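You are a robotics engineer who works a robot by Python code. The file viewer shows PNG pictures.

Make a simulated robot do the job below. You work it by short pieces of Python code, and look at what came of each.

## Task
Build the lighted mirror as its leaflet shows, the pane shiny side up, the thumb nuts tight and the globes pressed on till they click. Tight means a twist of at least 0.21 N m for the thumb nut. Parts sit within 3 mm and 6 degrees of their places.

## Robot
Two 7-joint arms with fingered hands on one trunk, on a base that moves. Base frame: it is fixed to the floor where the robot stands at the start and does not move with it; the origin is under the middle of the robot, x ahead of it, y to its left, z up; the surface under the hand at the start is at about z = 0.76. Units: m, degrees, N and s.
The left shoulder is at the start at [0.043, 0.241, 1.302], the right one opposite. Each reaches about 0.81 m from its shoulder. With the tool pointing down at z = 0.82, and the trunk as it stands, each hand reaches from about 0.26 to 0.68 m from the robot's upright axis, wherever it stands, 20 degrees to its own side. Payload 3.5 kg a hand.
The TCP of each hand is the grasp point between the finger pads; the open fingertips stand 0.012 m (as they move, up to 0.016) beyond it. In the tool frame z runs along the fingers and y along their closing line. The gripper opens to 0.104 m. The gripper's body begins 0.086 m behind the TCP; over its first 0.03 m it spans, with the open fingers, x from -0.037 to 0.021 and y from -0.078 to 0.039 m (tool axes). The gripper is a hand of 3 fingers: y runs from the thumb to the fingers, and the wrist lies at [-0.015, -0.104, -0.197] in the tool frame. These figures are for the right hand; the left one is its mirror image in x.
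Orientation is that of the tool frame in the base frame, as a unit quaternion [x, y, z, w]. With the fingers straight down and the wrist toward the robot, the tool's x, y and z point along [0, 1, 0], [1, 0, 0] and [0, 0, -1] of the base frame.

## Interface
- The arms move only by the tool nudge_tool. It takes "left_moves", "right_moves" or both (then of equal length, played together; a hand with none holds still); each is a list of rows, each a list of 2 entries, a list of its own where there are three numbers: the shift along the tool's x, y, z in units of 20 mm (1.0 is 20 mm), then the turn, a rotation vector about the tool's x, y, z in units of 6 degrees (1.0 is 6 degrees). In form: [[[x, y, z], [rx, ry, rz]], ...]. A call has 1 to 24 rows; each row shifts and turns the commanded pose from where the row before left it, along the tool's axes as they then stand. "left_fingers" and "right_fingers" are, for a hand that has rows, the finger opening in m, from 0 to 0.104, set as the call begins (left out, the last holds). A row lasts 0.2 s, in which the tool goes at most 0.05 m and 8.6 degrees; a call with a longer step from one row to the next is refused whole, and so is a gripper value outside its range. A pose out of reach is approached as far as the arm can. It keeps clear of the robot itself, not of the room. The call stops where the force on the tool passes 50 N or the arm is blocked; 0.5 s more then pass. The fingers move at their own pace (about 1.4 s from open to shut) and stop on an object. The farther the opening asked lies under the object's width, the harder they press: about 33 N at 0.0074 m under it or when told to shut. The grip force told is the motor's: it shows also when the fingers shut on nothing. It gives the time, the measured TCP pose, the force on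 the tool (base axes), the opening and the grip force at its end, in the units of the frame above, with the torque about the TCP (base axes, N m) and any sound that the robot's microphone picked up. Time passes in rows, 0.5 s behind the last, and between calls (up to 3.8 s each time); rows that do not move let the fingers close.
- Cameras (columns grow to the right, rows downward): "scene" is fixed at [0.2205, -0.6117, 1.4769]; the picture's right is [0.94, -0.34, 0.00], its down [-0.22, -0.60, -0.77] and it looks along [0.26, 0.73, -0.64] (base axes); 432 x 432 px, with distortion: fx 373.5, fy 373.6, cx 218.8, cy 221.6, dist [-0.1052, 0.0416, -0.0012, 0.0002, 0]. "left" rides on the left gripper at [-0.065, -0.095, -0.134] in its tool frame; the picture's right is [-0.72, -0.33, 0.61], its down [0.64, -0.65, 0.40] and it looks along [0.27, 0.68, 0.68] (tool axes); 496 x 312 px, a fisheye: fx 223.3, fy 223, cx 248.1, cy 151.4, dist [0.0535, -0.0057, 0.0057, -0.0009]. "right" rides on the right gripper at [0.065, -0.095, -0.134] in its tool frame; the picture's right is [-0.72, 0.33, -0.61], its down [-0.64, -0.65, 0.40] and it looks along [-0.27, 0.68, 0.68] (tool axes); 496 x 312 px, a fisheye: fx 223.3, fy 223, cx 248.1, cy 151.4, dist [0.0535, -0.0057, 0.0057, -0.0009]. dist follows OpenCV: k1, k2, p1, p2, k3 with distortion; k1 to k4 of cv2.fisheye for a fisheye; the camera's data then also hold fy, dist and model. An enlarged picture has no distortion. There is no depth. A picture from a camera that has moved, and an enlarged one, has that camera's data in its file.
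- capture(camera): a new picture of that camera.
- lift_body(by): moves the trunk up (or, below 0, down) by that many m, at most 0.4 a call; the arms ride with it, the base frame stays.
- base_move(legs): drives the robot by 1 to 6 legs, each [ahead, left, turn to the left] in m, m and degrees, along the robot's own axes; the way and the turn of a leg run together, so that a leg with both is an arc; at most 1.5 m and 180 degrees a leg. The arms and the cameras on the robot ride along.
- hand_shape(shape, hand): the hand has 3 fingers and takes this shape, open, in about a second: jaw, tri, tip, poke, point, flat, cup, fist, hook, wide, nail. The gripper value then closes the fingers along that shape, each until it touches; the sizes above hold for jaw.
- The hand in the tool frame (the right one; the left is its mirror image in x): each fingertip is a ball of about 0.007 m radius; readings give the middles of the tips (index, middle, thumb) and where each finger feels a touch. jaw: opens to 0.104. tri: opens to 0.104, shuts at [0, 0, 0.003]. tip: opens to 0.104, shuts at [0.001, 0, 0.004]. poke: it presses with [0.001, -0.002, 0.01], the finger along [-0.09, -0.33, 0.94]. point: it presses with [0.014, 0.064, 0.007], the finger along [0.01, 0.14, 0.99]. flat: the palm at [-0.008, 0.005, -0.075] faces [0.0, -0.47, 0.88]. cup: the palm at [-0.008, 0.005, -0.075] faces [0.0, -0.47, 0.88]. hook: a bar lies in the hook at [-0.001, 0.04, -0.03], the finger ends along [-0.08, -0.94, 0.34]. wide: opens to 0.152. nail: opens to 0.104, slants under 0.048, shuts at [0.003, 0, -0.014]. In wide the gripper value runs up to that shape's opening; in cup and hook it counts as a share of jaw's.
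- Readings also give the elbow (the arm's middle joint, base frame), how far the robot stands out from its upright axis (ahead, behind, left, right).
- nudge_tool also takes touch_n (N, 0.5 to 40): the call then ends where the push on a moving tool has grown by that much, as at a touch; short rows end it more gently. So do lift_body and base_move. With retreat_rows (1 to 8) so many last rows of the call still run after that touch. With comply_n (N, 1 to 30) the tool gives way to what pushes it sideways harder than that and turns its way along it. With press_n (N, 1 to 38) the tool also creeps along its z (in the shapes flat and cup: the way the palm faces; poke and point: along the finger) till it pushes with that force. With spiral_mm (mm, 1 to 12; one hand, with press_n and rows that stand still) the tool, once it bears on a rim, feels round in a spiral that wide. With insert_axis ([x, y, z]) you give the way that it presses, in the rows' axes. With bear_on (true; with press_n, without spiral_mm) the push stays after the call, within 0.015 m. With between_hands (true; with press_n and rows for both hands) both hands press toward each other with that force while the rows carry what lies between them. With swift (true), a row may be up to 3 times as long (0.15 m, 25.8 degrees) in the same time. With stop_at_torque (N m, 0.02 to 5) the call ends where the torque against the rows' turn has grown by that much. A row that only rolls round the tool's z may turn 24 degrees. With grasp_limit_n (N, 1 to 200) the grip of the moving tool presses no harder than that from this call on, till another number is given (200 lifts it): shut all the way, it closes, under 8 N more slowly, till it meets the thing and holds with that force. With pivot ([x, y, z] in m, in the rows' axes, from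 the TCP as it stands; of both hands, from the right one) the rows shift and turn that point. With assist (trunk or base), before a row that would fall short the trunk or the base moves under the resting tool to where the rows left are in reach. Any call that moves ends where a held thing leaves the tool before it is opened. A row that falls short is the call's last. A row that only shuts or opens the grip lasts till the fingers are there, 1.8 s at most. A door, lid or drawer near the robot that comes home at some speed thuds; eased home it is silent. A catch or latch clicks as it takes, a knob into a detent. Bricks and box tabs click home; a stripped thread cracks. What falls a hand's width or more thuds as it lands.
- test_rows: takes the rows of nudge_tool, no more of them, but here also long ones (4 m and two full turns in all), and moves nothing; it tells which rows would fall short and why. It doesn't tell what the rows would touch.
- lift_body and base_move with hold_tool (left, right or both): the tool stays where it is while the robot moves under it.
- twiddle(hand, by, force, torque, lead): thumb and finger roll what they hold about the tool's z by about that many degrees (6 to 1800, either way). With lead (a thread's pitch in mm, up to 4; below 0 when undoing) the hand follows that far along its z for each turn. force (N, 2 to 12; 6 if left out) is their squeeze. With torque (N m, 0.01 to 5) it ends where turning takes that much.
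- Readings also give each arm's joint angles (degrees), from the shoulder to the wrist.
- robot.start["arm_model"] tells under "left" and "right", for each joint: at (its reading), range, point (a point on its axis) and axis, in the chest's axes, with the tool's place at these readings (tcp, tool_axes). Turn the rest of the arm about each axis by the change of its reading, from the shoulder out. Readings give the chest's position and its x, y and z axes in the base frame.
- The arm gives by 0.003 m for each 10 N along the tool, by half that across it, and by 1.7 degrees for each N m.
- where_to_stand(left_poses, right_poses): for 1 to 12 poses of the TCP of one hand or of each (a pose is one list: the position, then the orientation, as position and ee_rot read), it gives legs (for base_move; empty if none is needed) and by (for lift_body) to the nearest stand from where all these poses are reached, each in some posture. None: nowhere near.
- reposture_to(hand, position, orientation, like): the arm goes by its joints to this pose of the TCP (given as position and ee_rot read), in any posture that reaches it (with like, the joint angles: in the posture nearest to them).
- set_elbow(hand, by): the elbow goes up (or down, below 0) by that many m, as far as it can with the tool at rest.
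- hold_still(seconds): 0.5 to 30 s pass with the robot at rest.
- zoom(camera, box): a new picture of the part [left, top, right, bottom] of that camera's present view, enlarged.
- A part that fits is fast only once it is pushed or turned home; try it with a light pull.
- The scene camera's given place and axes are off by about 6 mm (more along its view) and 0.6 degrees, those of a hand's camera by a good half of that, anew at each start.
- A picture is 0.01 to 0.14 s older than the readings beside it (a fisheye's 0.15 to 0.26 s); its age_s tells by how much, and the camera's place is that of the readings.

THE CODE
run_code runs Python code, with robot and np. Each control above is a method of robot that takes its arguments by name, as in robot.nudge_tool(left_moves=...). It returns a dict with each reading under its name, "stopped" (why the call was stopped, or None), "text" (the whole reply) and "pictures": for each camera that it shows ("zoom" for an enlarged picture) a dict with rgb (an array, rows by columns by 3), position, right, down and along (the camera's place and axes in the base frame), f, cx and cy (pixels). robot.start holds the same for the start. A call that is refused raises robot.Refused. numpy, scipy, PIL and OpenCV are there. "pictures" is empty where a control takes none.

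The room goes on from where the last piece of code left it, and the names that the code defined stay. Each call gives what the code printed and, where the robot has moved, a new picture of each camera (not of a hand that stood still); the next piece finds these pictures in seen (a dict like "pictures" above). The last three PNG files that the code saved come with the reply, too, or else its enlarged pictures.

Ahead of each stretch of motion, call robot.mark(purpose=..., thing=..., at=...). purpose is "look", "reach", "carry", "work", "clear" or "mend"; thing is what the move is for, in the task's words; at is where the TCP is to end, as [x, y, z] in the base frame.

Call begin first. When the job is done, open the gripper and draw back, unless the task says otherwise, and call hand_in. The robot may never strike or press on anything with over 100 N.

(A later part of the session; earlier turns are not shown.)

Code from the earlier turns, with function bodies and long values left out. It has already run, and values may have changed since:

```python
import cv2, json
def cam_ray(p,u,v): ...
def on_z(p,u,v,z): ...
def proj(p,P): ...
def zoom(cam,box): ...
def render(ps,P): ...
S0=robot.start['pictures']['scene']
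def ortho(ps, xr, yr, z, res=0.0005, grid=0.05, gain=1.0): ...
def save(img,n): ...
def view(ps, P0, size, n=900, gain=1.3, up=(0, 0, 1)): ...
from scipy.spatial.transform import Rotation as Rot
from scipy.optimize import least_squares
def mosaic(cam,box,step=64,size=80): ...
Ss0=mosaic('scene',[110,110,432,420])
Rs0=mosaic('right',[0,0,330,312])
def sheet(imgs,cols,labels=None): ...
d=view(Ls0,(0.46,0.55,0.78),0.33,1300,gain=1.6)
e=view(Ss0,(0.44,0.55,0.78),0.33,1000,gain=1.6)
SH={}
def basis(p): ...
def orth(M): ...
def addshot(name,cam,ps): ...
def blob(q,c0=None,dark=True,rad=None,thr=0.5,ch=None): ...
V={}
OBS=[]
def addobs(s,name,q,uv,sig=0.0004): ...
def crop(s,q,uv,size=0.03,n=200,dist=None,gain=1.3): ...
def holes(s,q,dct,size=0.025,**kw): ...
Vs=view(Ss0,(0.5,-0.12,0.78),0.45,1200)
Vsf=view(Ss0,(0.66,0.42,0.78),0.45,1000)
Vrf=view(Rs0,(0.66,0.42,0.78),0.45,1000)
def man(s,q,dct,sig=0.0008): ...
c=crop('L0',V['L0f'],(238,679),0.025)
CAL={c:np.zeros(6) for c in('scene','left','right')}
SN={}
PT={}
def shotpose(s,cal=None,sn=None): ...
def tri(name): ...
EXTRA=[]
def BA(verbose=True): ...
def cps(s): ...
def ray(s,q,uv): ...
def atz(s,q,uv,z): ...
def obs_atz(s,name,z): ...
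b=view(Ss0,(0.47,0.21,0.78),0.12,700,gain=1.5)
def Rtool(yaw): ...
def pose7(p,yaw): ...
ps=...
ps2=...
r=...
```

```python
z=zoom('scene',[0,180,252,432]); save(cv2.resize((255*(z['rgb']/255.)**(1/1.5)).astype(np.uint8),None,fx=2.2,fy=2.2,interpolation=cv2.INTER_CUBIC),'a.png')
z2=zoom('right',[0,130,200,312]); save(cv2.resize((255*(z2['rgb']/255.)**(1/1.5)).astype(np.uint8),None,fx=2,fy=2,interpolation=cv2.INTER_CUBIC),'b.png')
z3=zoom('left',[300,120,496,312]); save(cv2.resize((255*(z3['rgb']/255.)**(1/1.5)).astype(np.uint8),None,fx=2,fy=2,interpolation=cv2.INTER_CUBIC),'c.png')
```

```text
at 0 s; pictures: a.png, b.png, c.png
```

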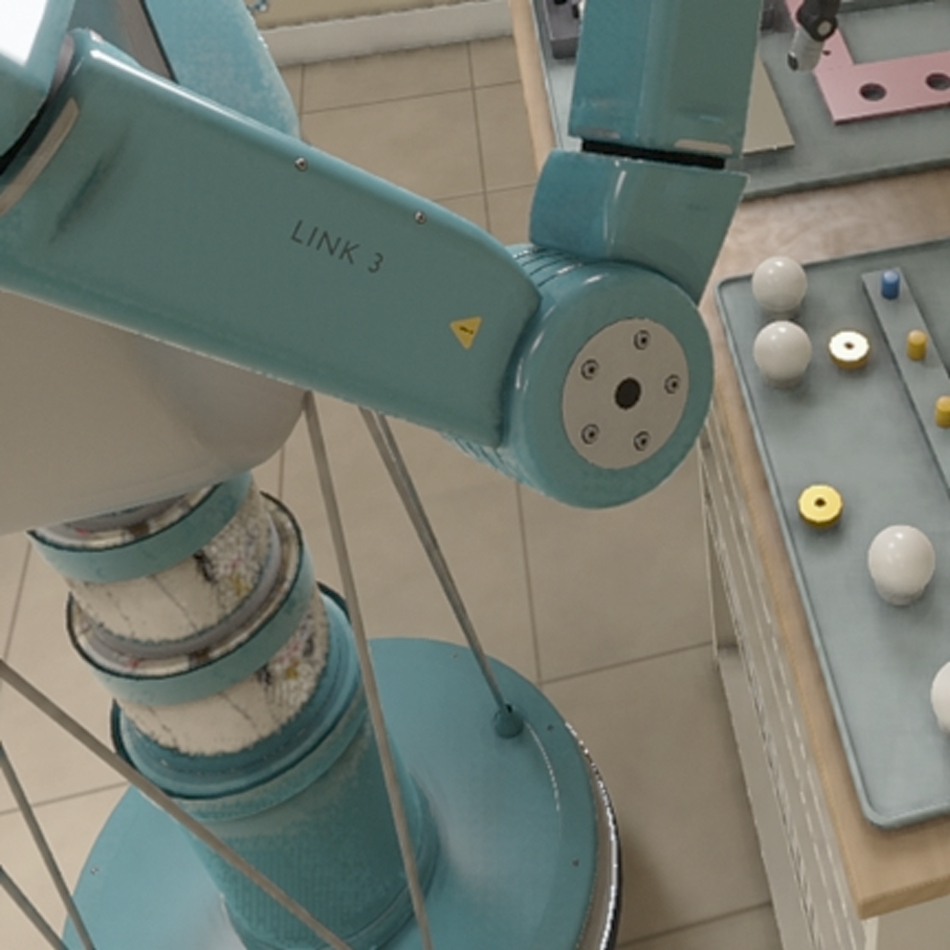

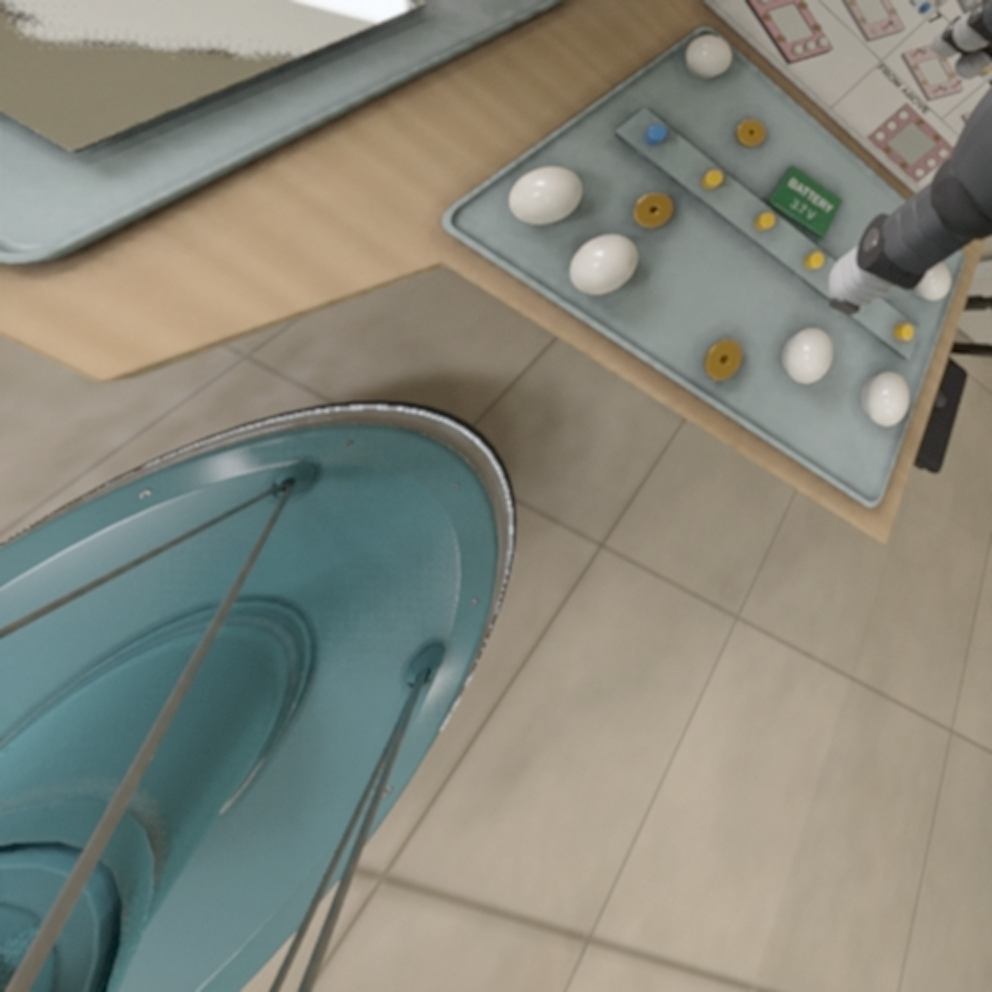

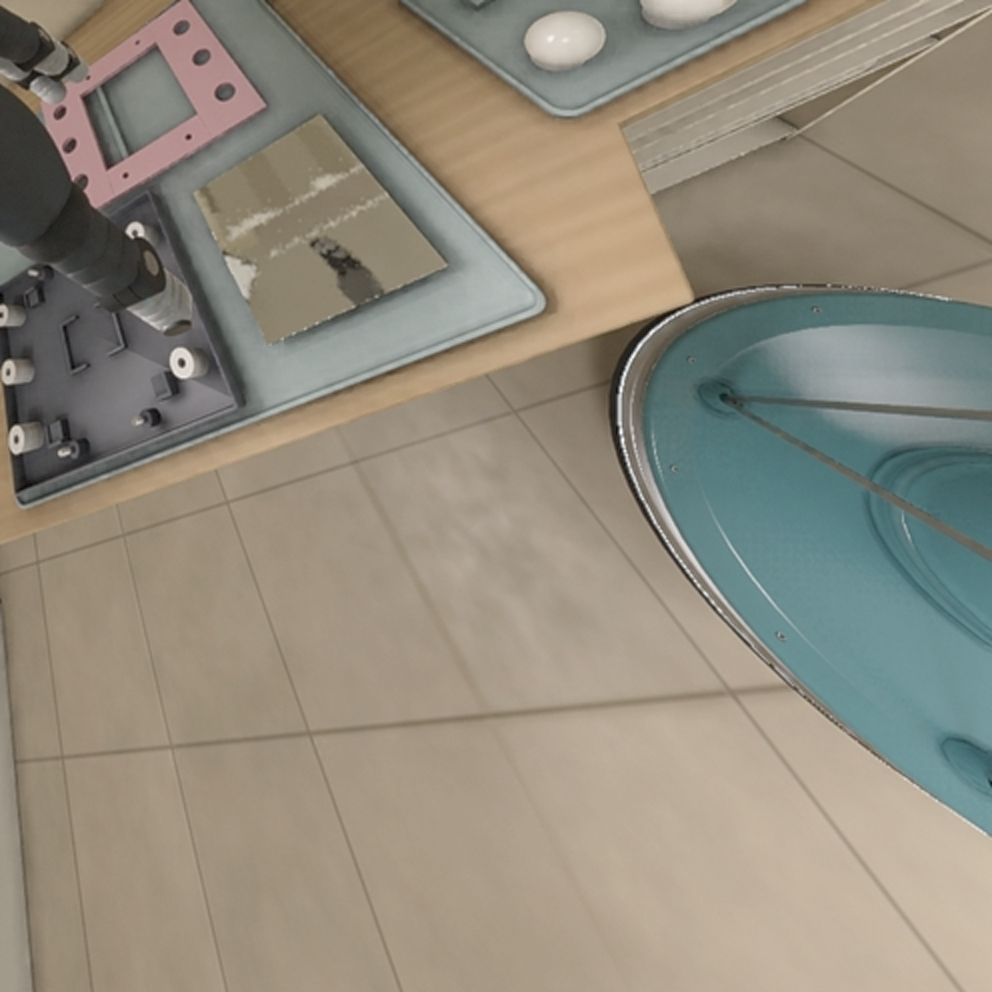

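```python
AM=robot.start['arm_model']
def fk(side,q,full=False):
    m=AM[side]; R=np.eye(3); t=np.zeros(3); pts=[]
    for i in range(7):
        ax=np.array(m['axis'][i]); ax=ax/np.linalg.norm(ax); pt=np.array(m['point'][i])
        pts.append(R@pt+t)
        Ri=Rot.from_rotvec(ax*np.radians(q[i]-m['at'][i])).as_matrix()
        t=t+R@(pt-Ri@pt); R=R@Ri
    p=R@np.array(m['tcp'])+t; Rt=R@orth(np.array(m['tool_axes']).T)
    return (p,Rt,np.array(pts)) if full else (p,Rt)
CH0p=np.array(robot.start['chest position']); CH0R=orth(np.array(robot.start['chest axes']).T)
def chest(stand):
    x,y,h,dz=stand; Rz=Rot.from_euler('z',h,degrees=True).as_matrix()
    return np.array([x,y,dz])+Rz@CH0p, Rz@CH0R
def ik(side,stand,p,R,q0=None,wq=0.0003):
    cp,cR=chest(stand); pl=cR.T@(np.array(p)-cp); Rl=cR.T@R
    rg=np.array(AM[side]['range']); mid=rg.mean(1); half=(rg[:,1]-rg[:,0])/2
    q0=np.array(AM[side]['at']) if q0 is None else np.array(q0)
    def f(q):
        a,b=fk(side,q); return np.concatenate([(a-pl),0.2*Rot.from_matrix(b.T@Rl).as_rotvec(),wq*((q-mid)/half)**3])
    r=least_squares(f,np.clip(q0,rg[:,0]+1,rg[:,1]-1),bounds=(rg[:,0],rg[:,1]),x_scale=50,max_nfev=80)
    a,b,pts=fk(side,r.x,True)
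    return r.x,np.linalg.norm(r.fun[:6]),cp+cR@pts[3]
def check(side,stand,lst):
    for nm,p,yaw in lst:
        q,e_,el=ik(side,stand,p,Rtool(yaw)); print('  %-8s'%nm,yaw,'err %.4f'%e_,np.round(q).astype(int),'elbow',np.round(el,2))
def natural(side,stand,p):
    cp,cR=chest(stand); s=cp+cR@np.array([0.02,0.2405 if side=='left' else -0.2405,0]); return round(np.degrees(np.arctan2(p[1]-s[1],p[0]-s[0])))
T=[('g_far',(0.545,-0.29,0.80)),('g_near',(0.425,-0.28,0.80)),('g1',(0.60,0.04,0.80)),('g2',(0.44,0.045,0.80)),('kLf',(0.52,0.64,0.83)),('kLn',(0.40,0.65,0.83)),('kRn',(0.38,0.435,0.83)),('sRn',(0.36,0.50,0.81))]
for st in [(0.08,0.33,20,-0.1),(0.08,0.33,30,-0.1),(0.09,0.36,15,-0.15)]:
    print(st); check('right',st,[(n,p,natural('right',st,p)+15) for n,p in T])
```

```text
(0.08, 0.33, 20, -0.1)
  g_far    -35 err 0.0000 [-10  34  59  79  29 -64   1] elbow [ 0.23 -0.07  0.97]
  g_near   -46 err 0.0000 [-26  19  68 100  29 -67  11] elbow [ 0.13 -0.04  0.96]
  g1       4 err 0.0000 [-10  32  18 112  27 -68  14] elbow [ 0.23 -0.05  0.95]
  g2       -2 err 0.0000 [-32  97 -33 139 -14 -60 124] elbow [ 0.34 -0.15  1.21]
  kLf      74 err 0.0000 [ 56 -10 -60  54  40 -56  -2] elbow [0.4  0.28 1.04]
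  kLn      85 err 0.0000 [ 61  -7 -83  72  46 -54  15] elbow [0.42 0.27 1.04]
  kRn      76 err 0.0000 [ 24  24 -56 125  25 -77  11] elbow [0.34 0.07 0.94]
  sRn      83 err 0.0000 [ 32  15 -66 112  27 -71  11] elbow [0.37 0.12 0.95]
(0.08, 0.33, 30, -0.1)
  g_far    -40 err 0.0000 [-24  31  72  80  32 -62   6] elbow [ 0.24 -0.06  0.98]
  g_near   -51 err 0.0000 [-47  17  70  99  35 -56  28] elbow [ 0.11 -0.06  1.02]
  g1       -1 err 0.0000 [-22  23  35 118  25 -69  14] elbow [ 0.22 -0.02  0.95]
  g2       -11 err 0.0000 [-12  98 -66 142 -19 -71 143] elbow [ 0.4  -0.11  1.22]
  kLf      75 err 0.0000 [ 49   2 -52  71  34 -62   3] elbow [0.43 0.27 1.  ]
  kLn      87 err 0.0000 [ 50   3 -68  84  37 -63  12] elbow [0.43 0.27 1.  ]
  kRn      79 err 0.0000 [ 21  34 -54 132  25 -74  18] elbow [0.39 0.06 0.96]
  sRn      86 err 0.0000 [ 26  23 -59 119  25 -72  12] elbow [0.39 0.12 0.94]
(0.09, 0.36, 15, -0.15)
  g_far    -36 err 0.0000 [-10  44  52  79  34 -67   6] elbow [ 0.22 -0.09  0.95]
  g_near   -46 err 0.0000 [-20  26  70 101  29 -76   7] elbow [ 0.15 -0.04  0.91]
  g1       1 err 0.0000 [ -3  34  18 116  29 -78  13] elbow [ 0.24 -0.03  0.9 ]
  g2       -6 err 0.0035 [-32  14  32 144  24 -78  13] elbow [0.07 0.02 0.9 ]
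  kLf      72 err 0.0000 [ 64  -6 -71  66  48 -60   9] elbow [0.43 0.27 1.01]
  kLn      83 err 0.0000 [ 61  -7 -78  83  45 -64  17] elbow [0.42 0.27 1.  ]
  kRn      73 err 0.0000 [ 26  22 -54 133  29 -88  13] elbow [0.34 0.09 0.89]
  sRn      80 err 0.0000 [ 33  13 -64 121  28 -82  13] elbow [0.36 0.14 0.9 ]
at 0 s; pictures: none, as the robot has not moved
```

```python
st=(0.10,0.42,0,-0.12)
check('right',st,[('bat',(0.4515,0.537,0.79),85.5),('pane',(0.433,0.285,0.79),-4.5),('pane+',(0.433,0.285,0.85),-4.5),('pane2',(0.4515,0.537,0.79),-4.5),('pane2+',(0.4515,0.537,0.85),-4.5),('fr',(0.654,0.256,0.776),85.5),('fr+',(0.654,0.256,0.85),85.5),('fr2',(0.443,0.434,0.8),85.5)])
check('left',st,[('fr',(0.671,0.467,0.794),-94.5),('fr+',(0.671,0.467,0.86),-94.5),('fr2',(0.46,0.64,0.8),-94.5),('obs',(0.55,0.78,0.9),-94.5)])
check('right',(0,0,0,-0.12),[('bat',(0.546,-0.128,0.78),90),('bat+',(0.546,-0.128,0.9),90)])
for st in [(0.05,0.32,25,-0.12),(0.05,0.34,20,-0.12)]:
    print(st); check('right',st,[(n,p,natural('right',st,p)+15) for n,p in T])
save(ortho(cps('L0'),(0.33,0.58),(0.39,0.69),0.779,res=0.00025,grid=0.02,gain=1.7),'a.png')
```

```text
bat      85.5 err 0.0000 [ 43   5 -67  91  49 -66 -17] elbow [0.34 0.18 0.96]
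  pane     -4.5 err 0.0000 [  7  29 -47 133  -9 -93  57] elbow [0.18 0.05 0.91]
  pane+    -4.5 err 0.0000 [  10   23  -42  141   -7 -105   48] elbow [0.19 0.08 0.9 ]
  pane2    -4.5 err 0.0000 [  39   -9  -80   91   -4 -102   83] elbow [0.32 0.26 0.95]
  pane2+   -4.5 err 0.0000 [  59   -9  -90   97   20 -108   99] elbow [0.39 0.25 1.02]
  fr       85.5 err 0.0000 [ 60  21 -56  45  91 -70 -78] elbow [0.39 0.09 1.03]
  fr+      85.5 err 0.0000 [ 64  27 -57  58  92 -74 -67] elbow [0.4  0.06 1.06]
  fr2      85.5 err 0.0000 [ 31  19 -52 108  51 -75 -26] elbow [0.3  0.1  0.93]
  fr       -94.5 err 0.0047 [ 72  -4 -62  11  96 -70 -92] elbow [0.43 0.61 1.08]
  fr+      -94.5 err 0.0000 [ 74   5 -64  34  95 -75 -76] elbow [0.43 0.66 1.09]
  fr2      -94.5 err 0.0000 [ 28  53 -40 106  88 -72 -63] elbow [0.25 0.89 1.01]
  obs      -94.5 err 0.0000 [ 65  62 -64  77 114 -84 -85] elbow [0.3  0.91 1.12]
  bat      90 err 0.0000 [ 61  18 -59  46  91 -70 -78] elbow [ 0.3  -0.31  1.04]
  bat+     90 err 0.0000 [ 71  27 -64  63  97 -76 -62] elbow [ 0.31 -0.35  1.09]
(0.05, 0.32, 25, -0.12)
  g_far    -34 err 0.0000 [-11  35  65  79  29 -67  -1] elbow [ 0.23 -0.08  0.95]
  g_near   -45 err 0.0000 [-19  17  78 101  26 -74   4] elbow [ 0.15 -0.03  0.92]
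  g1       4 err 0.0000 [-11  33  24 112  29 -71  15] elbow [ 0.23 -0.05  0.94]
  g2       -2 err 0.0000 [-40  15  31 141  19 -69  21] elbow [ 0.07 -0.04  0.96]
  kLf      73 err 0.0000 [ 61  -4 -61  54  45 -56   1] elbow [0.41 0.27 1.03]
  kLn      83 err 0.0000 [ 57  -3 -70  74  41 -61  11] elbow [0.39 0.27 1.01]
  kRn      74 err 0.0000 [ 27  27 -52 126  28 -79  16] elbow [0.36 0.07 0.93]
  sRn      81 err 0.0000 [ 30  16 -57 114  27 -76  10] elbow [0.35 0.13 0.93]
(0.05, 0.34, 20, -0.12)
  g_far    -33 err 0.0000 [ -7  41  55  73  32 -63   0] elbow [ 0.22 -0.08  0.97]
  g_near   -43 err 0.0000 [-22  24  69  97  30 -70   7] elbow [ 0.13 -0.05  0.94]
  g1       3 err 0.0000 [ -6  41  14 108  31 -68  20] elbow [ 0.23 -0.06  0.96]
  g2       -3 err 0.0000 [-48  44  22 138  16 -61  50] elbow [ 0.11 -0.12  1.03]
  kLf      71 err 0.0000 [ 62  -7 -64  53  46 -55   1] elbow [0.39 0.28 1.04]
  kLn      81 err 0.0000 [ 59  -5 -76  74  44 -59  14] elbow [0.39 0.26 1.02]
  kRn      71 err 0.0000 [ 27  26 -53 126  28 -79  15] elbow [0.33 0.07 0.93]
  sRn      78 err 0.0000 [ 32  16 -60 114  27 -75  11] elbow [0.34 0.13 0.93]
at 0 s; pictures: a.png
```

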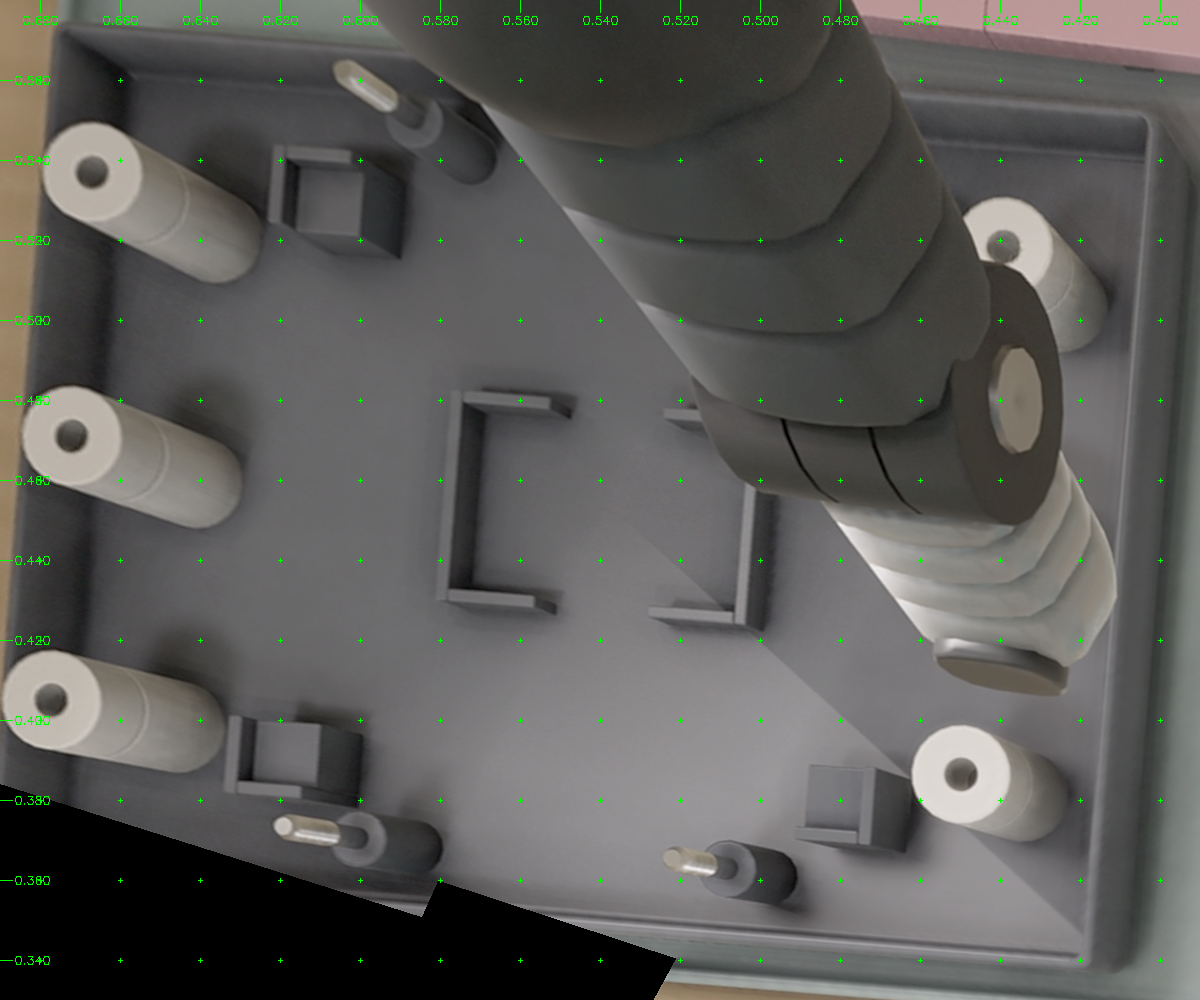

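```python
for st in [(0.12,0.39,-4.6,-0.13),(0.12,0.37,-4.6,-0.15)]:
    print(st)
    check('right',st,[('bat',(0.4515,0.537,0.79),85.5),('bat+',(0.4515,0.537,0.86),85.5),('fr',(0.654,0.256,0.776),85.5),('fr2',(0.443,0.434,0.8),85.5)])
    check('left',st,[('fr',(0.671,0.467,0.794),-94.5),('fr2',(0.46,0.64,0.8),-94.5),('pane',(0.433,0.285,0.79),-4.5),('pane+',(0.433,0.285,0.85),-4.5),('pane',(0.433,0.285,0.79),-94.5),('pane+',(0.433,0.285,0.85),-94.5),('pane2',(0.4515,0.537,0.79),-4.5),('pane2+',(0.4515,0.537,0.85),-4.5)])
def Q2R(q): return Rot.from_quat(q).as_matrix()
ST=dict(robot.start)
def upd(r):
    for k,v in r.items():
        if k not in('pictures','text'): ST[k]=v
    return r
def cur(side): return np.array(ST[side+'_position'],float),Q2R(ST[side+'_ee_rot'])
def yaw_of(R): return np.degrees(np.arctan2(R[1,1],R[0,1]))
def to_rows(poses):
    rows=[]
    for (p0,R0),(p1,R1) in zip(poses[:-1],poses[1:]):
        rows.append([list(map(float,R0.T@(p1-p0)/0.02)),list(map(float,np.degrees(Rot.from_matrix(R0.T@R1).as_rotvec())/6))])
    return rows
def dense(start,wps,blend=0.03,N=400):
    # polyline through waypoints with rounded corners; orientation turns with the way gone
    P=[np.array(start[0],float)]+[np.array(w[0],float) for w in wps]; Rs=[start[1]]+[w[1] for w in wps]
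    rv=[Rot.from_matrix(Rs[0].T@R).as_rotvec() for R in Rs]
    X=[np.concatenate([p,r*0.3]) for p,r in zip(P,rv)]
    pts=[X[0]]
    for i in range(1,len(X)-1):
        a=X[i]-X[i-1]; b=X[i+1]-X[i]; la=np.linalg.norm(a); lb=np.linalg.norm(b)
        if la<1e-6 or lb<1e-6: continue
        da=min(blend,la/2); db=min(blend,lb/2); A=X[i]-a/la*da; B=X[i]+b/lb*db
        for t in np.linspace(0,1,12): pts.append((1-t)**2*A+2*t*(1-t)*X[i]+t*t*B)
    pts.append(X[-1]); pts=np.array(pts); dd=np.diff(pts,axis=0)
    cost=np.maximum(np.linalg.norm(dd[:,:3],axis=1)/0.047,np.degrees(np.linalg.norm(dd[:,3:],axis=1)/0.3)/8.0)
    s=np.concatenate([[0],np.cumsum(cost)])
    def at(u):
        x=np.array([np.interp(u*s[-1],s,pts[:,k]) for k in range(6)]); return x[:3],Rs[0]@Rot.from_rotvec(x[3:]/0.3).as_matrix()
    return at,s[-1]
def profile(n):
    w=np.ones(n)
    if n>=6: w[0]=0.45;w[1]=0.85;w[-2]=0.7;w[-1]=0.3
    elif n>=3: w[0]=0.65;w[-1]=0.5
    return np.concatenate([[0],np.cumsum(w)])/w.sum()
def plan(left=None,right=None,speed=1.0,blend=0.04,n=None,starts=None):
    ats={}; L=0
    for side,w in(('left',left),('right',right)):
        if w is not None:
            at,l=dense((starts or {}).get(side) or cur(side),w,blend); ats[side]=at; L=max(L,l)
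    if n is None:
        n=1
        while np.diff(profile(n)).max()*L>speed: n+=1
    return {s+'_moves':to_rows([at(u) for u in profile(n)]) for s,at in ats.items()}
def show(r,sides=('left','right')):
    print('t',r.get('time_s'),'stopped:',r['stopped'])
    for s in sides:
        if s+'_position' not in r: continue
        p,R=cur(s)
        print(' ',s,p,'yaw %.1f tilt %.2f'%(yaw_of(R),np.degrees(np.arccos(min(1,-R[2,2])))),'F',ST[s+'_force'],'M',ST[s+'_moment'],'w',ST[s+'_grip_width'],'g',ST[s+'_gripper_force'],'q',ST[s+'_joint angles'])
    known=('time_s','trunk','robot x','stands','chest','left_','right_')
    for ln in r['text'].split('\n'):
        if (not ln.startswith(known)) or 'touch' in ln or 'mean' in ln: print('  |',ln)
def go(left=None,right=None,speed=1.0,blend=0.04,n=None,starts=None,**kw):
    m=plan(left,right,speed,blend,n,starts); r=upd(robot.nudge_tool(**m,**kw)); show(r,[k[:-6] for k in m]); return r
def test(left=None,right=None,**kw):
    m=plan(left,right,**kw); print(len(list(m.values())[0]),'rows:',robot.test_rows(**m)['text'])
test(right=[((0.546,-0.128,0.97),Rtool(90))])
```

```text
(0.12, 0.39, -4.6, -0.13)
  bat      85.5 err 0.0000 [ 51  -2 -79  86  53 -60 -10] elbow [0.37 0.17 0.97]
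  bat+     85.5 err 0.0000 [ 58  -2 -75  94  56 -68  -4] elbow [0.39 0.17 1.  ]
  fr       85.5 err 0.0000 [ 62  16 -61  48  91 -68 -73] elbow [0.4  0.07 1.03]
  fr2      85.5 err 0.0000 [ 37  13 -62 106  50 -74 -21] elbow [0.32 0.09 0.93]
  fr       -94.5 err 0.0000 [ 62  21 -61  53  92 -70 -72] elbow [0.44 0.69 1.03]
  fr2      -94.5 err 0.0000 [  4  55 -13 114  87 -78 -66] elbow [0.23 0.87 0.99]
  pane     -4.5 err 0.0000 [  17   -7  -66  106  -25 -101   59] elbow [0.26 0.56 0.89]
  pane+    -4.5 err 0.0000 [  21  -10  -65  112  -23 -111   55] elbow [0.28 0.54 0.9 ]
  pane     -94.5 err 0.0000 [ 47  15 -75 103  55 -63 -13] elbow [0.4  0.66 0.96]
  pane+    -94.5 err 0.0000 [ 47  12 -65 109  55 -75 -12] elbow [0.4  0.65 0.96]
  pane2    -4.5 err 0.0000 [ -6  29 -32 139  -5 -87  42] elbow [0.17 0.76 0.9 ]
  pane2+   -4.5 err 0.0150 [ -9  -9 -12 144 -16 -97  -1] elbow [0.14 0.58 0.88]
(0.12, 0.37, -4.6, -0.15)
  bat      85.5 err 0.0000 [ 55  -5 -80  85  54 -61  -8] elbow [0.38 0.16 0.97]
  bat+     85.5 err 0.0000 [ 61  -6 -75  91  58 -69  -3] elbow [0.4  0.16 1.  ]
  fr       85.5 err 0.0000 [ 63  15 -63  52  91 -68 -68] elbow [0.4  0.05 1.01]
  fr2      85.5 err 0.0000 [ 41  10 -64 105  51 -75 -16] elbow [0.34 0.08 0.92]
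  fr       -94.5 err 0.0000 [ 64  25 -62  57  95 -72 -70] elbow [0.44 0.69 1.02]
  fr2      -94.5 err 0.0000 [  3  61 -11 114  93 -76 -67] elbow [0.23 0.87 1.  ]
  pane     -4.5 err 0.0000 [  12   -7  -61  112  -28 -102   51] elbow [0.24 0.54 0.86]
  pane+    -4.5 err 0.0000 [  78   -1 -101  118   38 -106  116] elbow [0.47 0.55 1.07]
  pane     -94.5 err 0.0000 [ 41  16 -64 108  53 -72 -18] elbow [0.38 0.65 0.92]
  pane+    -94.5 err 0.0000 [ 55  18 -71 114  61 -71  -6] elbow [0.42 0.66 0.98]
  pane2    -4.5 err 0.0000 [  0  41 -35 143   2 -89  52] elbow [0.21 0.79 0.91]
  pane2+   -4.5 err 0.0282 [  -3  -23   -1  144  -20 -102  -19] elbow [0.17 0.49 0.87]
13 rows: every row is in reach
right fingertips at the last pose, as now bent (base frame): [[0.541, -0.07, 0.967], [0.558, -0.069, 0.966], [0.547, -0.187, 0.968]]
at 0 s; pictures: scene
```

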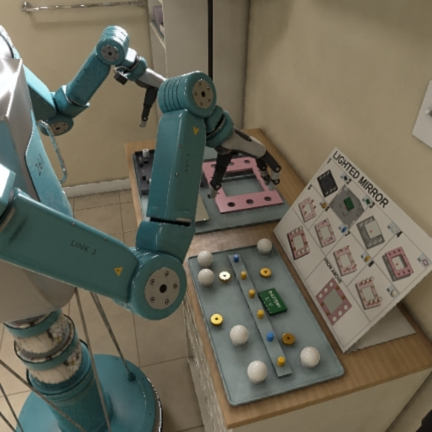

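```python
st=(0.04,0.40,-4.6,-0.13)
check('right',st,[('bat',(0.4515,0.537,0.79),85.5),('bat+',(0.4515,0.537,0.86),85.5)])
check('left',st,[('pane',(0.433,0.285,0.79),-4.5),('pane+',(0.433,0.285,0.84),-4.5),('pane2',(0.4515,0.537,0.79),-4.5),('pane2+',(0.4515,0.537,0.84),-4.5)])
robot.mark(purpose='reach',thing='battery',at=[0.546,-0.128,0.778])
r=upd(robot.lift_body(by=-0.13)); print(r['text'])
r=go(right=[((0.546,-0.1285,0.85),Rtool(89.6))],right_fingers=0.086)
print(r['text'])
```

```text
bat      85.5 err 0.0000 [ 60  -5 -80  67  70 -54 -26] elbow [0.32 0.19 1.01]
  bat+     85.5 err 0.0000 [ 67  -3 -78  76  72 -60 -18] elbow [0.34 0.18 1.04]
  pane     -4.5 err 0.0000 [ 45  -1 -78  93   4 -96  78] elbow [0.3  0.58 0.95]
  pane+    -4.5 err 0.0000 [  58   -1  -83   99   17 -101   86] elbow [0.35 0.58 1.  ]
  pane2    -4.5 err 0.0000 [ 19  37 -45 126   8 -84  55] elbow [0.2  0.79 0.93]
  pane2+   -4.5 err 0.0000 [ 28  40 -47 132  15 -93  58] elbow [0.23 0.8  0.96]
time_s: 2.1
left_position: [0.404, 0.3048, 0.9389]
left_ee_rot: [0.707, 0.707, 0.0, 0.001]
left_force: [-0.6, -0.3, -0.5]
left_moment: [0.01, -0.03, 0.01]
left_grip_width: 0.1039
left_gripper_force: 0.0
left_shape: jaw
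left_fingertips: [[-0.0058, 0.0584, 0.0031], [0.0116, 0.0591, 0.0038], [0.0002, -0.0587, 0.0023]]
left_joint angles: [14.5, 46.9, 3.1, 142.7, 41.3, -99.8, 34.5]
left_elbow: [0.1222, 0.4638, 0.9704]
right_position: [0.4666, -0.0705, 0.9497]
right_ee_rot: [0.708, 0.706, 0.0, -0.001]
right_force: [-0.8, 0.9, -0.7]
right_moment: [0.0, 0.03, 0.0]
right_grip_width: 0.1035
right_gripper_force: 0.1
right_shape: jaw
right_fingertips: [[0.0059, 0.0582, 0.0018], [-0.0112, 0.0587, 0.0037], [0.0004, -0.0591, 0.0016]]
right_joint angles: [56.4, 16.7, -50.5, 123.0, 20.8, -115.5, 59.2]
right_elbow: [0.3055, -0.3037, 0.9867]
trunk travel left (down, up): [-0.268, 0.486]
robot x, y, heading: [0.002, -0.0015, -0.1]
stands out: [0.543, 0.24, 0.538, 0.375]
chest position: [0.0532, 0.0, 1.174]
chest axes: [[0.988, 0.0, -0.1542], [0.0, 1.0, 0.0], [0.1542, 0.0, 0.988]]
t 5.1 stopped: None
  right [ 0.5457 -0.1287  0.85  ] yaw 89.8 tilt 0.34 F [-0.6, 0.0, -0.7] M [-0.02, -0.01, 0.0] w 0.0865 g 0.0 q [61.6, 26.3, -47.1, 73.0, 82.8, -80.2, -59.4]
  | right joints allow a turn about the tool's z of: [140.0, -50.0]
time_s: 5.1
left_position: [0.4036, 0.3046, 0.9378]
left_ee_rot: [0.707, 0.707, -0.001, 0.0]
left_force: [0.8, -0.3, 0.1]
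left_moment: [-0.02, 0.0, 0.02]
left_grip_width: 0.1039
left_gripper_force: 0.1
left_shape: jaw
left_fingertips: [[-0.0058, 0.0584, 0.0031], [0.0116, 0.0591, 0.0038], [0.0002, -0.0587, 0.0023]]
left_joint angles: [14.4, 46.8, 3.2, 142.7, 41.2, -99.7, 34.4]
left_elbow: [0.124, 0.4628, 0.9689]
right_position: [0.5457, -0.1287, 0.85]
right_ee_rot: [0.002, 1.0, 0.0, 0.003]
right_force: [-0.6, 0.0, -0.7]
right_moment: [-0.02, -0.01, 0.0]
right_grip_width: 0.0865
right_gripper_force: 0.0
right_shape: jaw
right_fingertips: [[0.0057, 0.05, 0.0035], [-0.0116, 0.0496, 0.0041], [-0.0008, -0.0506, 0.0019]]
right_joint angles: [61.6, 26.3, -47.1, 73.0, 82.8, -80.2, -59.4]
right_elbow: [0.3098, -0.3567, 1.0201]
right joints allow a turn about the tool's z of: [140.0, -50.0]
trunk travel left (down, up): [-0.268, 0.486]
robot x, y, heading: [0.0021, -0.0015, -0.1]
stands out: [0.609, 0.24, 0.538, 0.433]
chest position: [0.0556, 0.0002, 1.1727]
chest axes: [[0.988, 0.0, -0.1547], [0.0, 1.0, 0.0], [0.1547, 0.0, 0.988]]
at 5 s; pictures: scene, right, left
```

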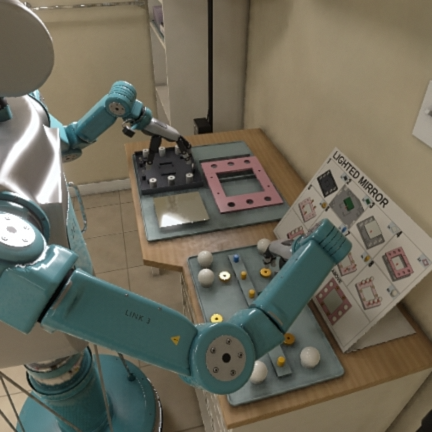

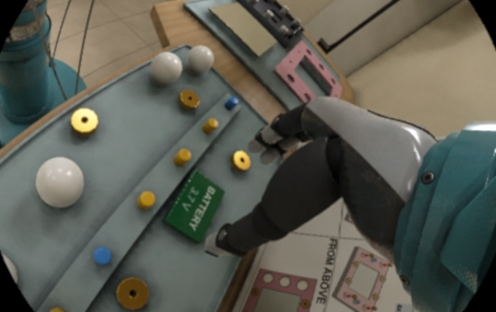

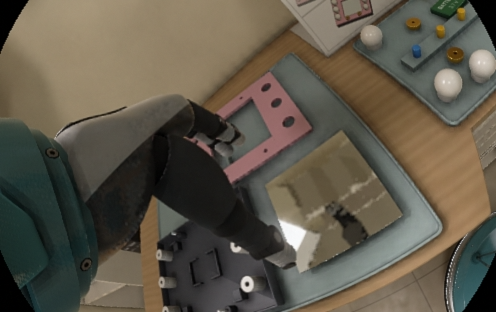

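```python
def shot(name,cam,box=None):
    r=robot.capture(camera=cam); p=r['pictures'][cam]
    box=box or ([110,110,432,420] if cam=='scene' else [0,0,496,312])
    ps=mosaic(cam,box); addshot(name,cam,ps); SH[name]['R']=orth(basis(p)); SH[name]['full']=p
    if cam!='scene':
        tp,tR=cur(cam); SH[name]['tcp']=(tp,tR); SH[name]['tips']=np.array(ST[cam+'_fingertips'])
        print(name,'cam in tool',tR.T@(SH[name]['o']-tp),tR.T@SH[name]['R'][:,2],tR.T@SH[name]['R'][:,0])
    return name
shot('R1','right',[0,0,360,312]); shot('L1','left',[130,0,496,312]); shot('S1','scene',[120,130,330,300])
def cview(s,P,size,n=900,gain=1.3,up=(0,0,1)):
    q=view(cps(s),P,size,n,gain,up); q['shot']=s; q['corr']=shotpose(s)[1].copy(); return q
def addc(q,name,uv,sig=0.0006):
    s=q['shot']; dd=cam_ray(q,uv[0],uv[1])
    OBS[:]=[o for o in OBS if not(o[0]==s and o[1]==name)]
    OBS.append((s,name,q['corr'].T@dd,sig))
def marks(q,pts,col=(255,0,0),label=True):
    im=q['rgb'].copy()
    for k,P in (pts.items() if isinstance(pts,dict) else enumerate(pts)):
        if (np.array(P)-q['position'])@q['along']<=0: continue
        u,v=proj(q,P); 
        if 0<=u<im.shape[1] and 0<=v<im.shape[0]:
            cv2.drawMarker(im,(int(round(u)),int(round(v))),col,0,9,1)
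            if label: cv2.putText(im,str(k),(int(u)+5,int(v)-5),0,0.4,col,1)
    return im
qa=cview('R1',(0.52,-0.10,0.78),0.30,1200); save(marks(qa,PT),'a.png')
qb=cview('S1',(0.46,0.50,0.79),0.30,1000,gain=1.6); save(marks(qb,PT),'b.png')
qc=cview('L1',(0.44,0.53,0.79),0.36,1200,gain=1.6); save(marks(qc,PT),'c.png')
```

```text
R1 cam in tool [ 0.0618 -0.0966 -0.1362] [-0.2668  0.6871  0.6758] [-0.7207  0.3233 -0.6132]
L1 cam in tool [-0.0649 -0.095  -0.1319] [0.2699 0.6841 0.6776] [-0.7189 -0.325   0.6144]
at 5 s; pictures: a.png, b.png, c.png
```

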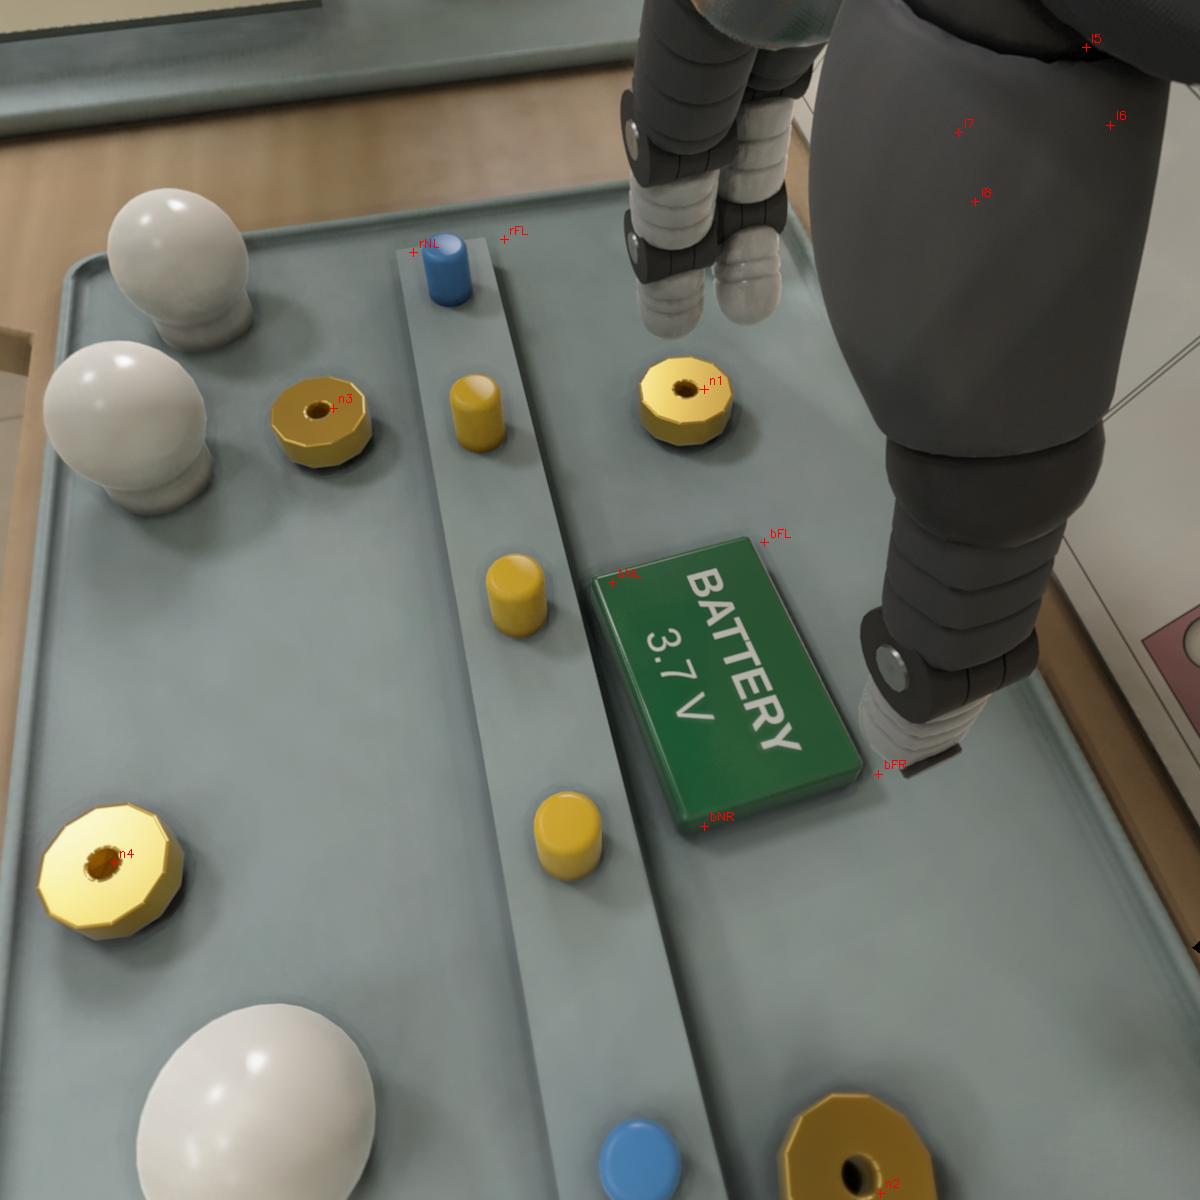

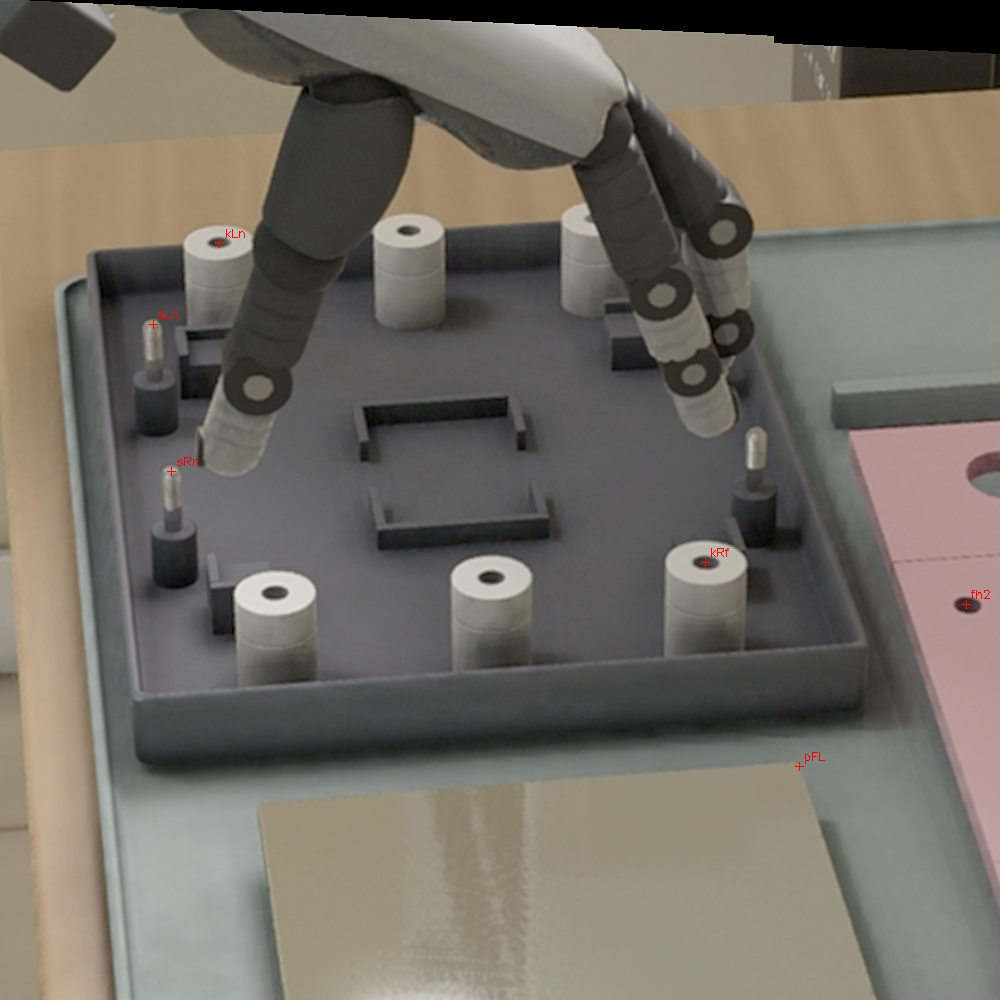

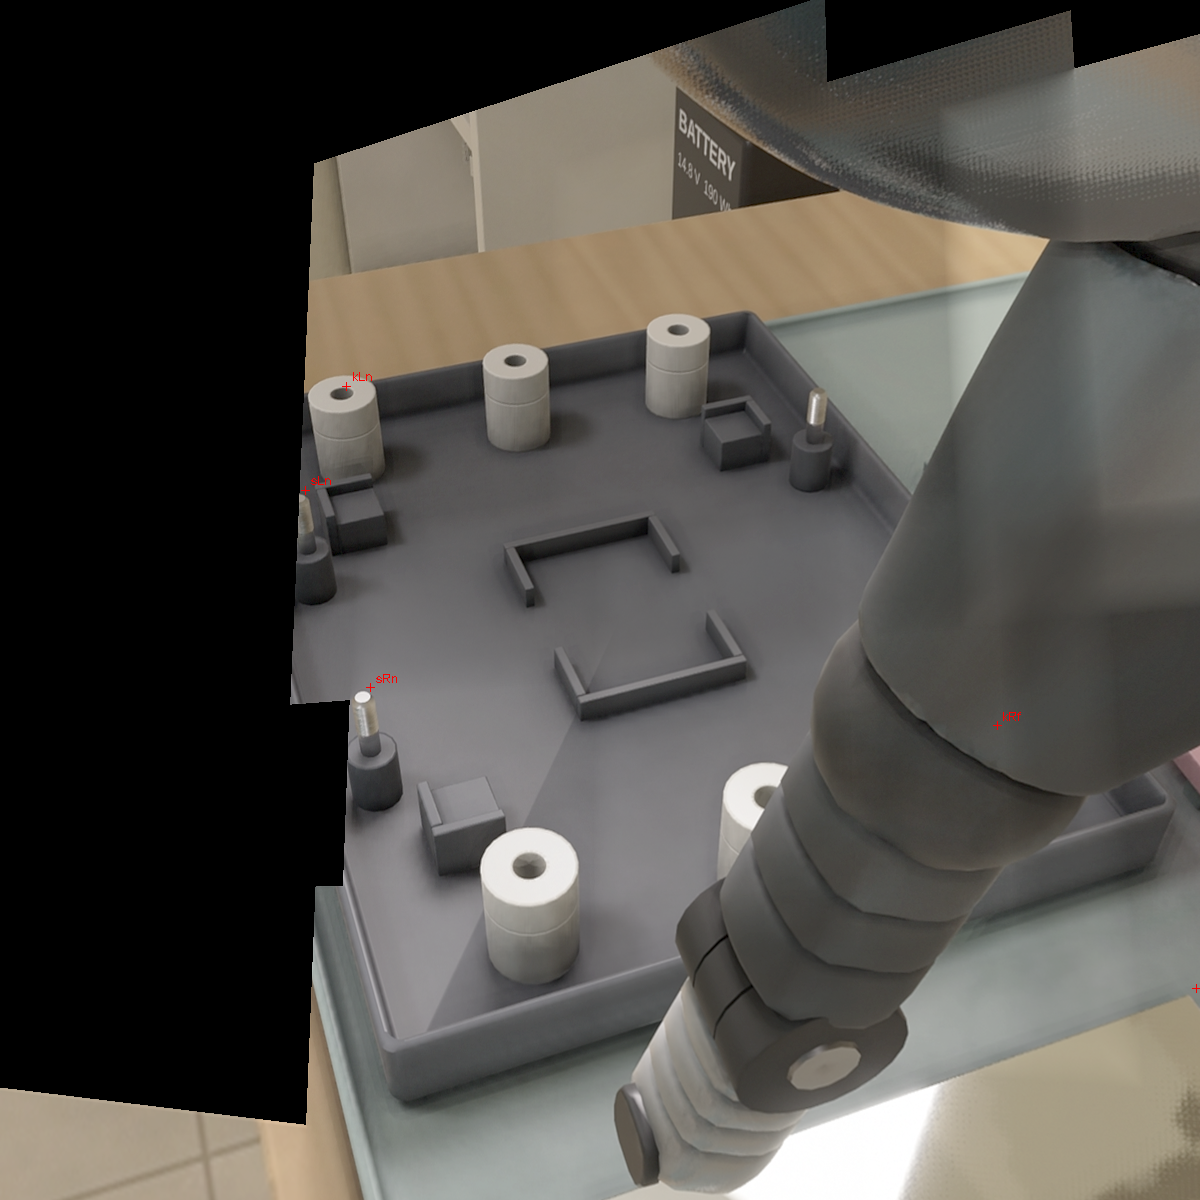

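```python
def cholesv(q,dct,size=0.025,thr=0.6,sig=None,**kw):
    ims=[];lab=[]; s=q['shot']
    for k,uv in dct.items():
        dd=cam_ray(q,uv[0],uv[1]); o=q['position']; t=(0.79-o[2])/dd[2]
        c=cview(s,o+dd*t,size,200); (u,v),h=blob(c,thr=thr,**kw); addc(c,k,(u,v),sig or max(0.0003,0.00015/t))
        im=c['rgb'].copy(); cv2.polylines(im,[h],True,(0,255,0),1); cv2.drawMarker(im,(int(round(u)),int(round(v))),(255,0,0),0,8,1); ims.append(im); lab.append(s+k)
    return ims,lab
def manc(q,dct,sig=0.001):
    for k,uv in dct.items(): addc(q,k,uv,sig)
manc(qa,{'n1':(685,389),'n3':(319,410),'n4':(103,863),'n2':(861,1176),'bFL':(749,538),'bNL':(593,577),'bNR':(684,822),'bFR':(861,763),'rFL':(486,238),'rNL':(396,251)},0.0015)
I,Lb=cholesv(qb,{'kLn':(219,242),'kLm':(408,230),'kRn':(275,592),'kRm':(491,577),'kRf':(705,562),'fh2':(967,604)})
i,l=cholesv(qc,{'kLn':(342,394),'kLm':(515,360),'kLf':(678,329),'kRn':(529,865)}); I+=i;Lb+=l
manc(qb,{'sLn':(152,324),'sRn':(171,470),'sRf':(757,432),'pFL':(799,764),'pNL':(258,803),'cNL':(353,403),'cFL':(516,396),'cNR':(377,525),'cFR':(550,514),'fNL':(849,431)},0.0004)
manc(qc,{'sRn':(362,697),'sLf':(817,393),'cNL':(503,545),'cFL':(656,513),'cNR':(580,703),'cFR':(747,660),'pFL':(1188,996)},0.001)
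man('L0',d,{'cNL':(498,609),'cFL':(688,553),'cNR':(601,836)})
qd=cview('L1',(0.58,0.22,0.78),0.50,1200,gain=1.4); save(marks(qd,PT),'b.png')
qe=cview('R1',(0.55,0.35,0.78),0.55,1200,gain=1.4); save(marks(qe,PT),'c.png')
save(sheet(I,5,Lb),'a.png')
```

```text
at 5 s; pictures: b.png, c.png, a.png
```

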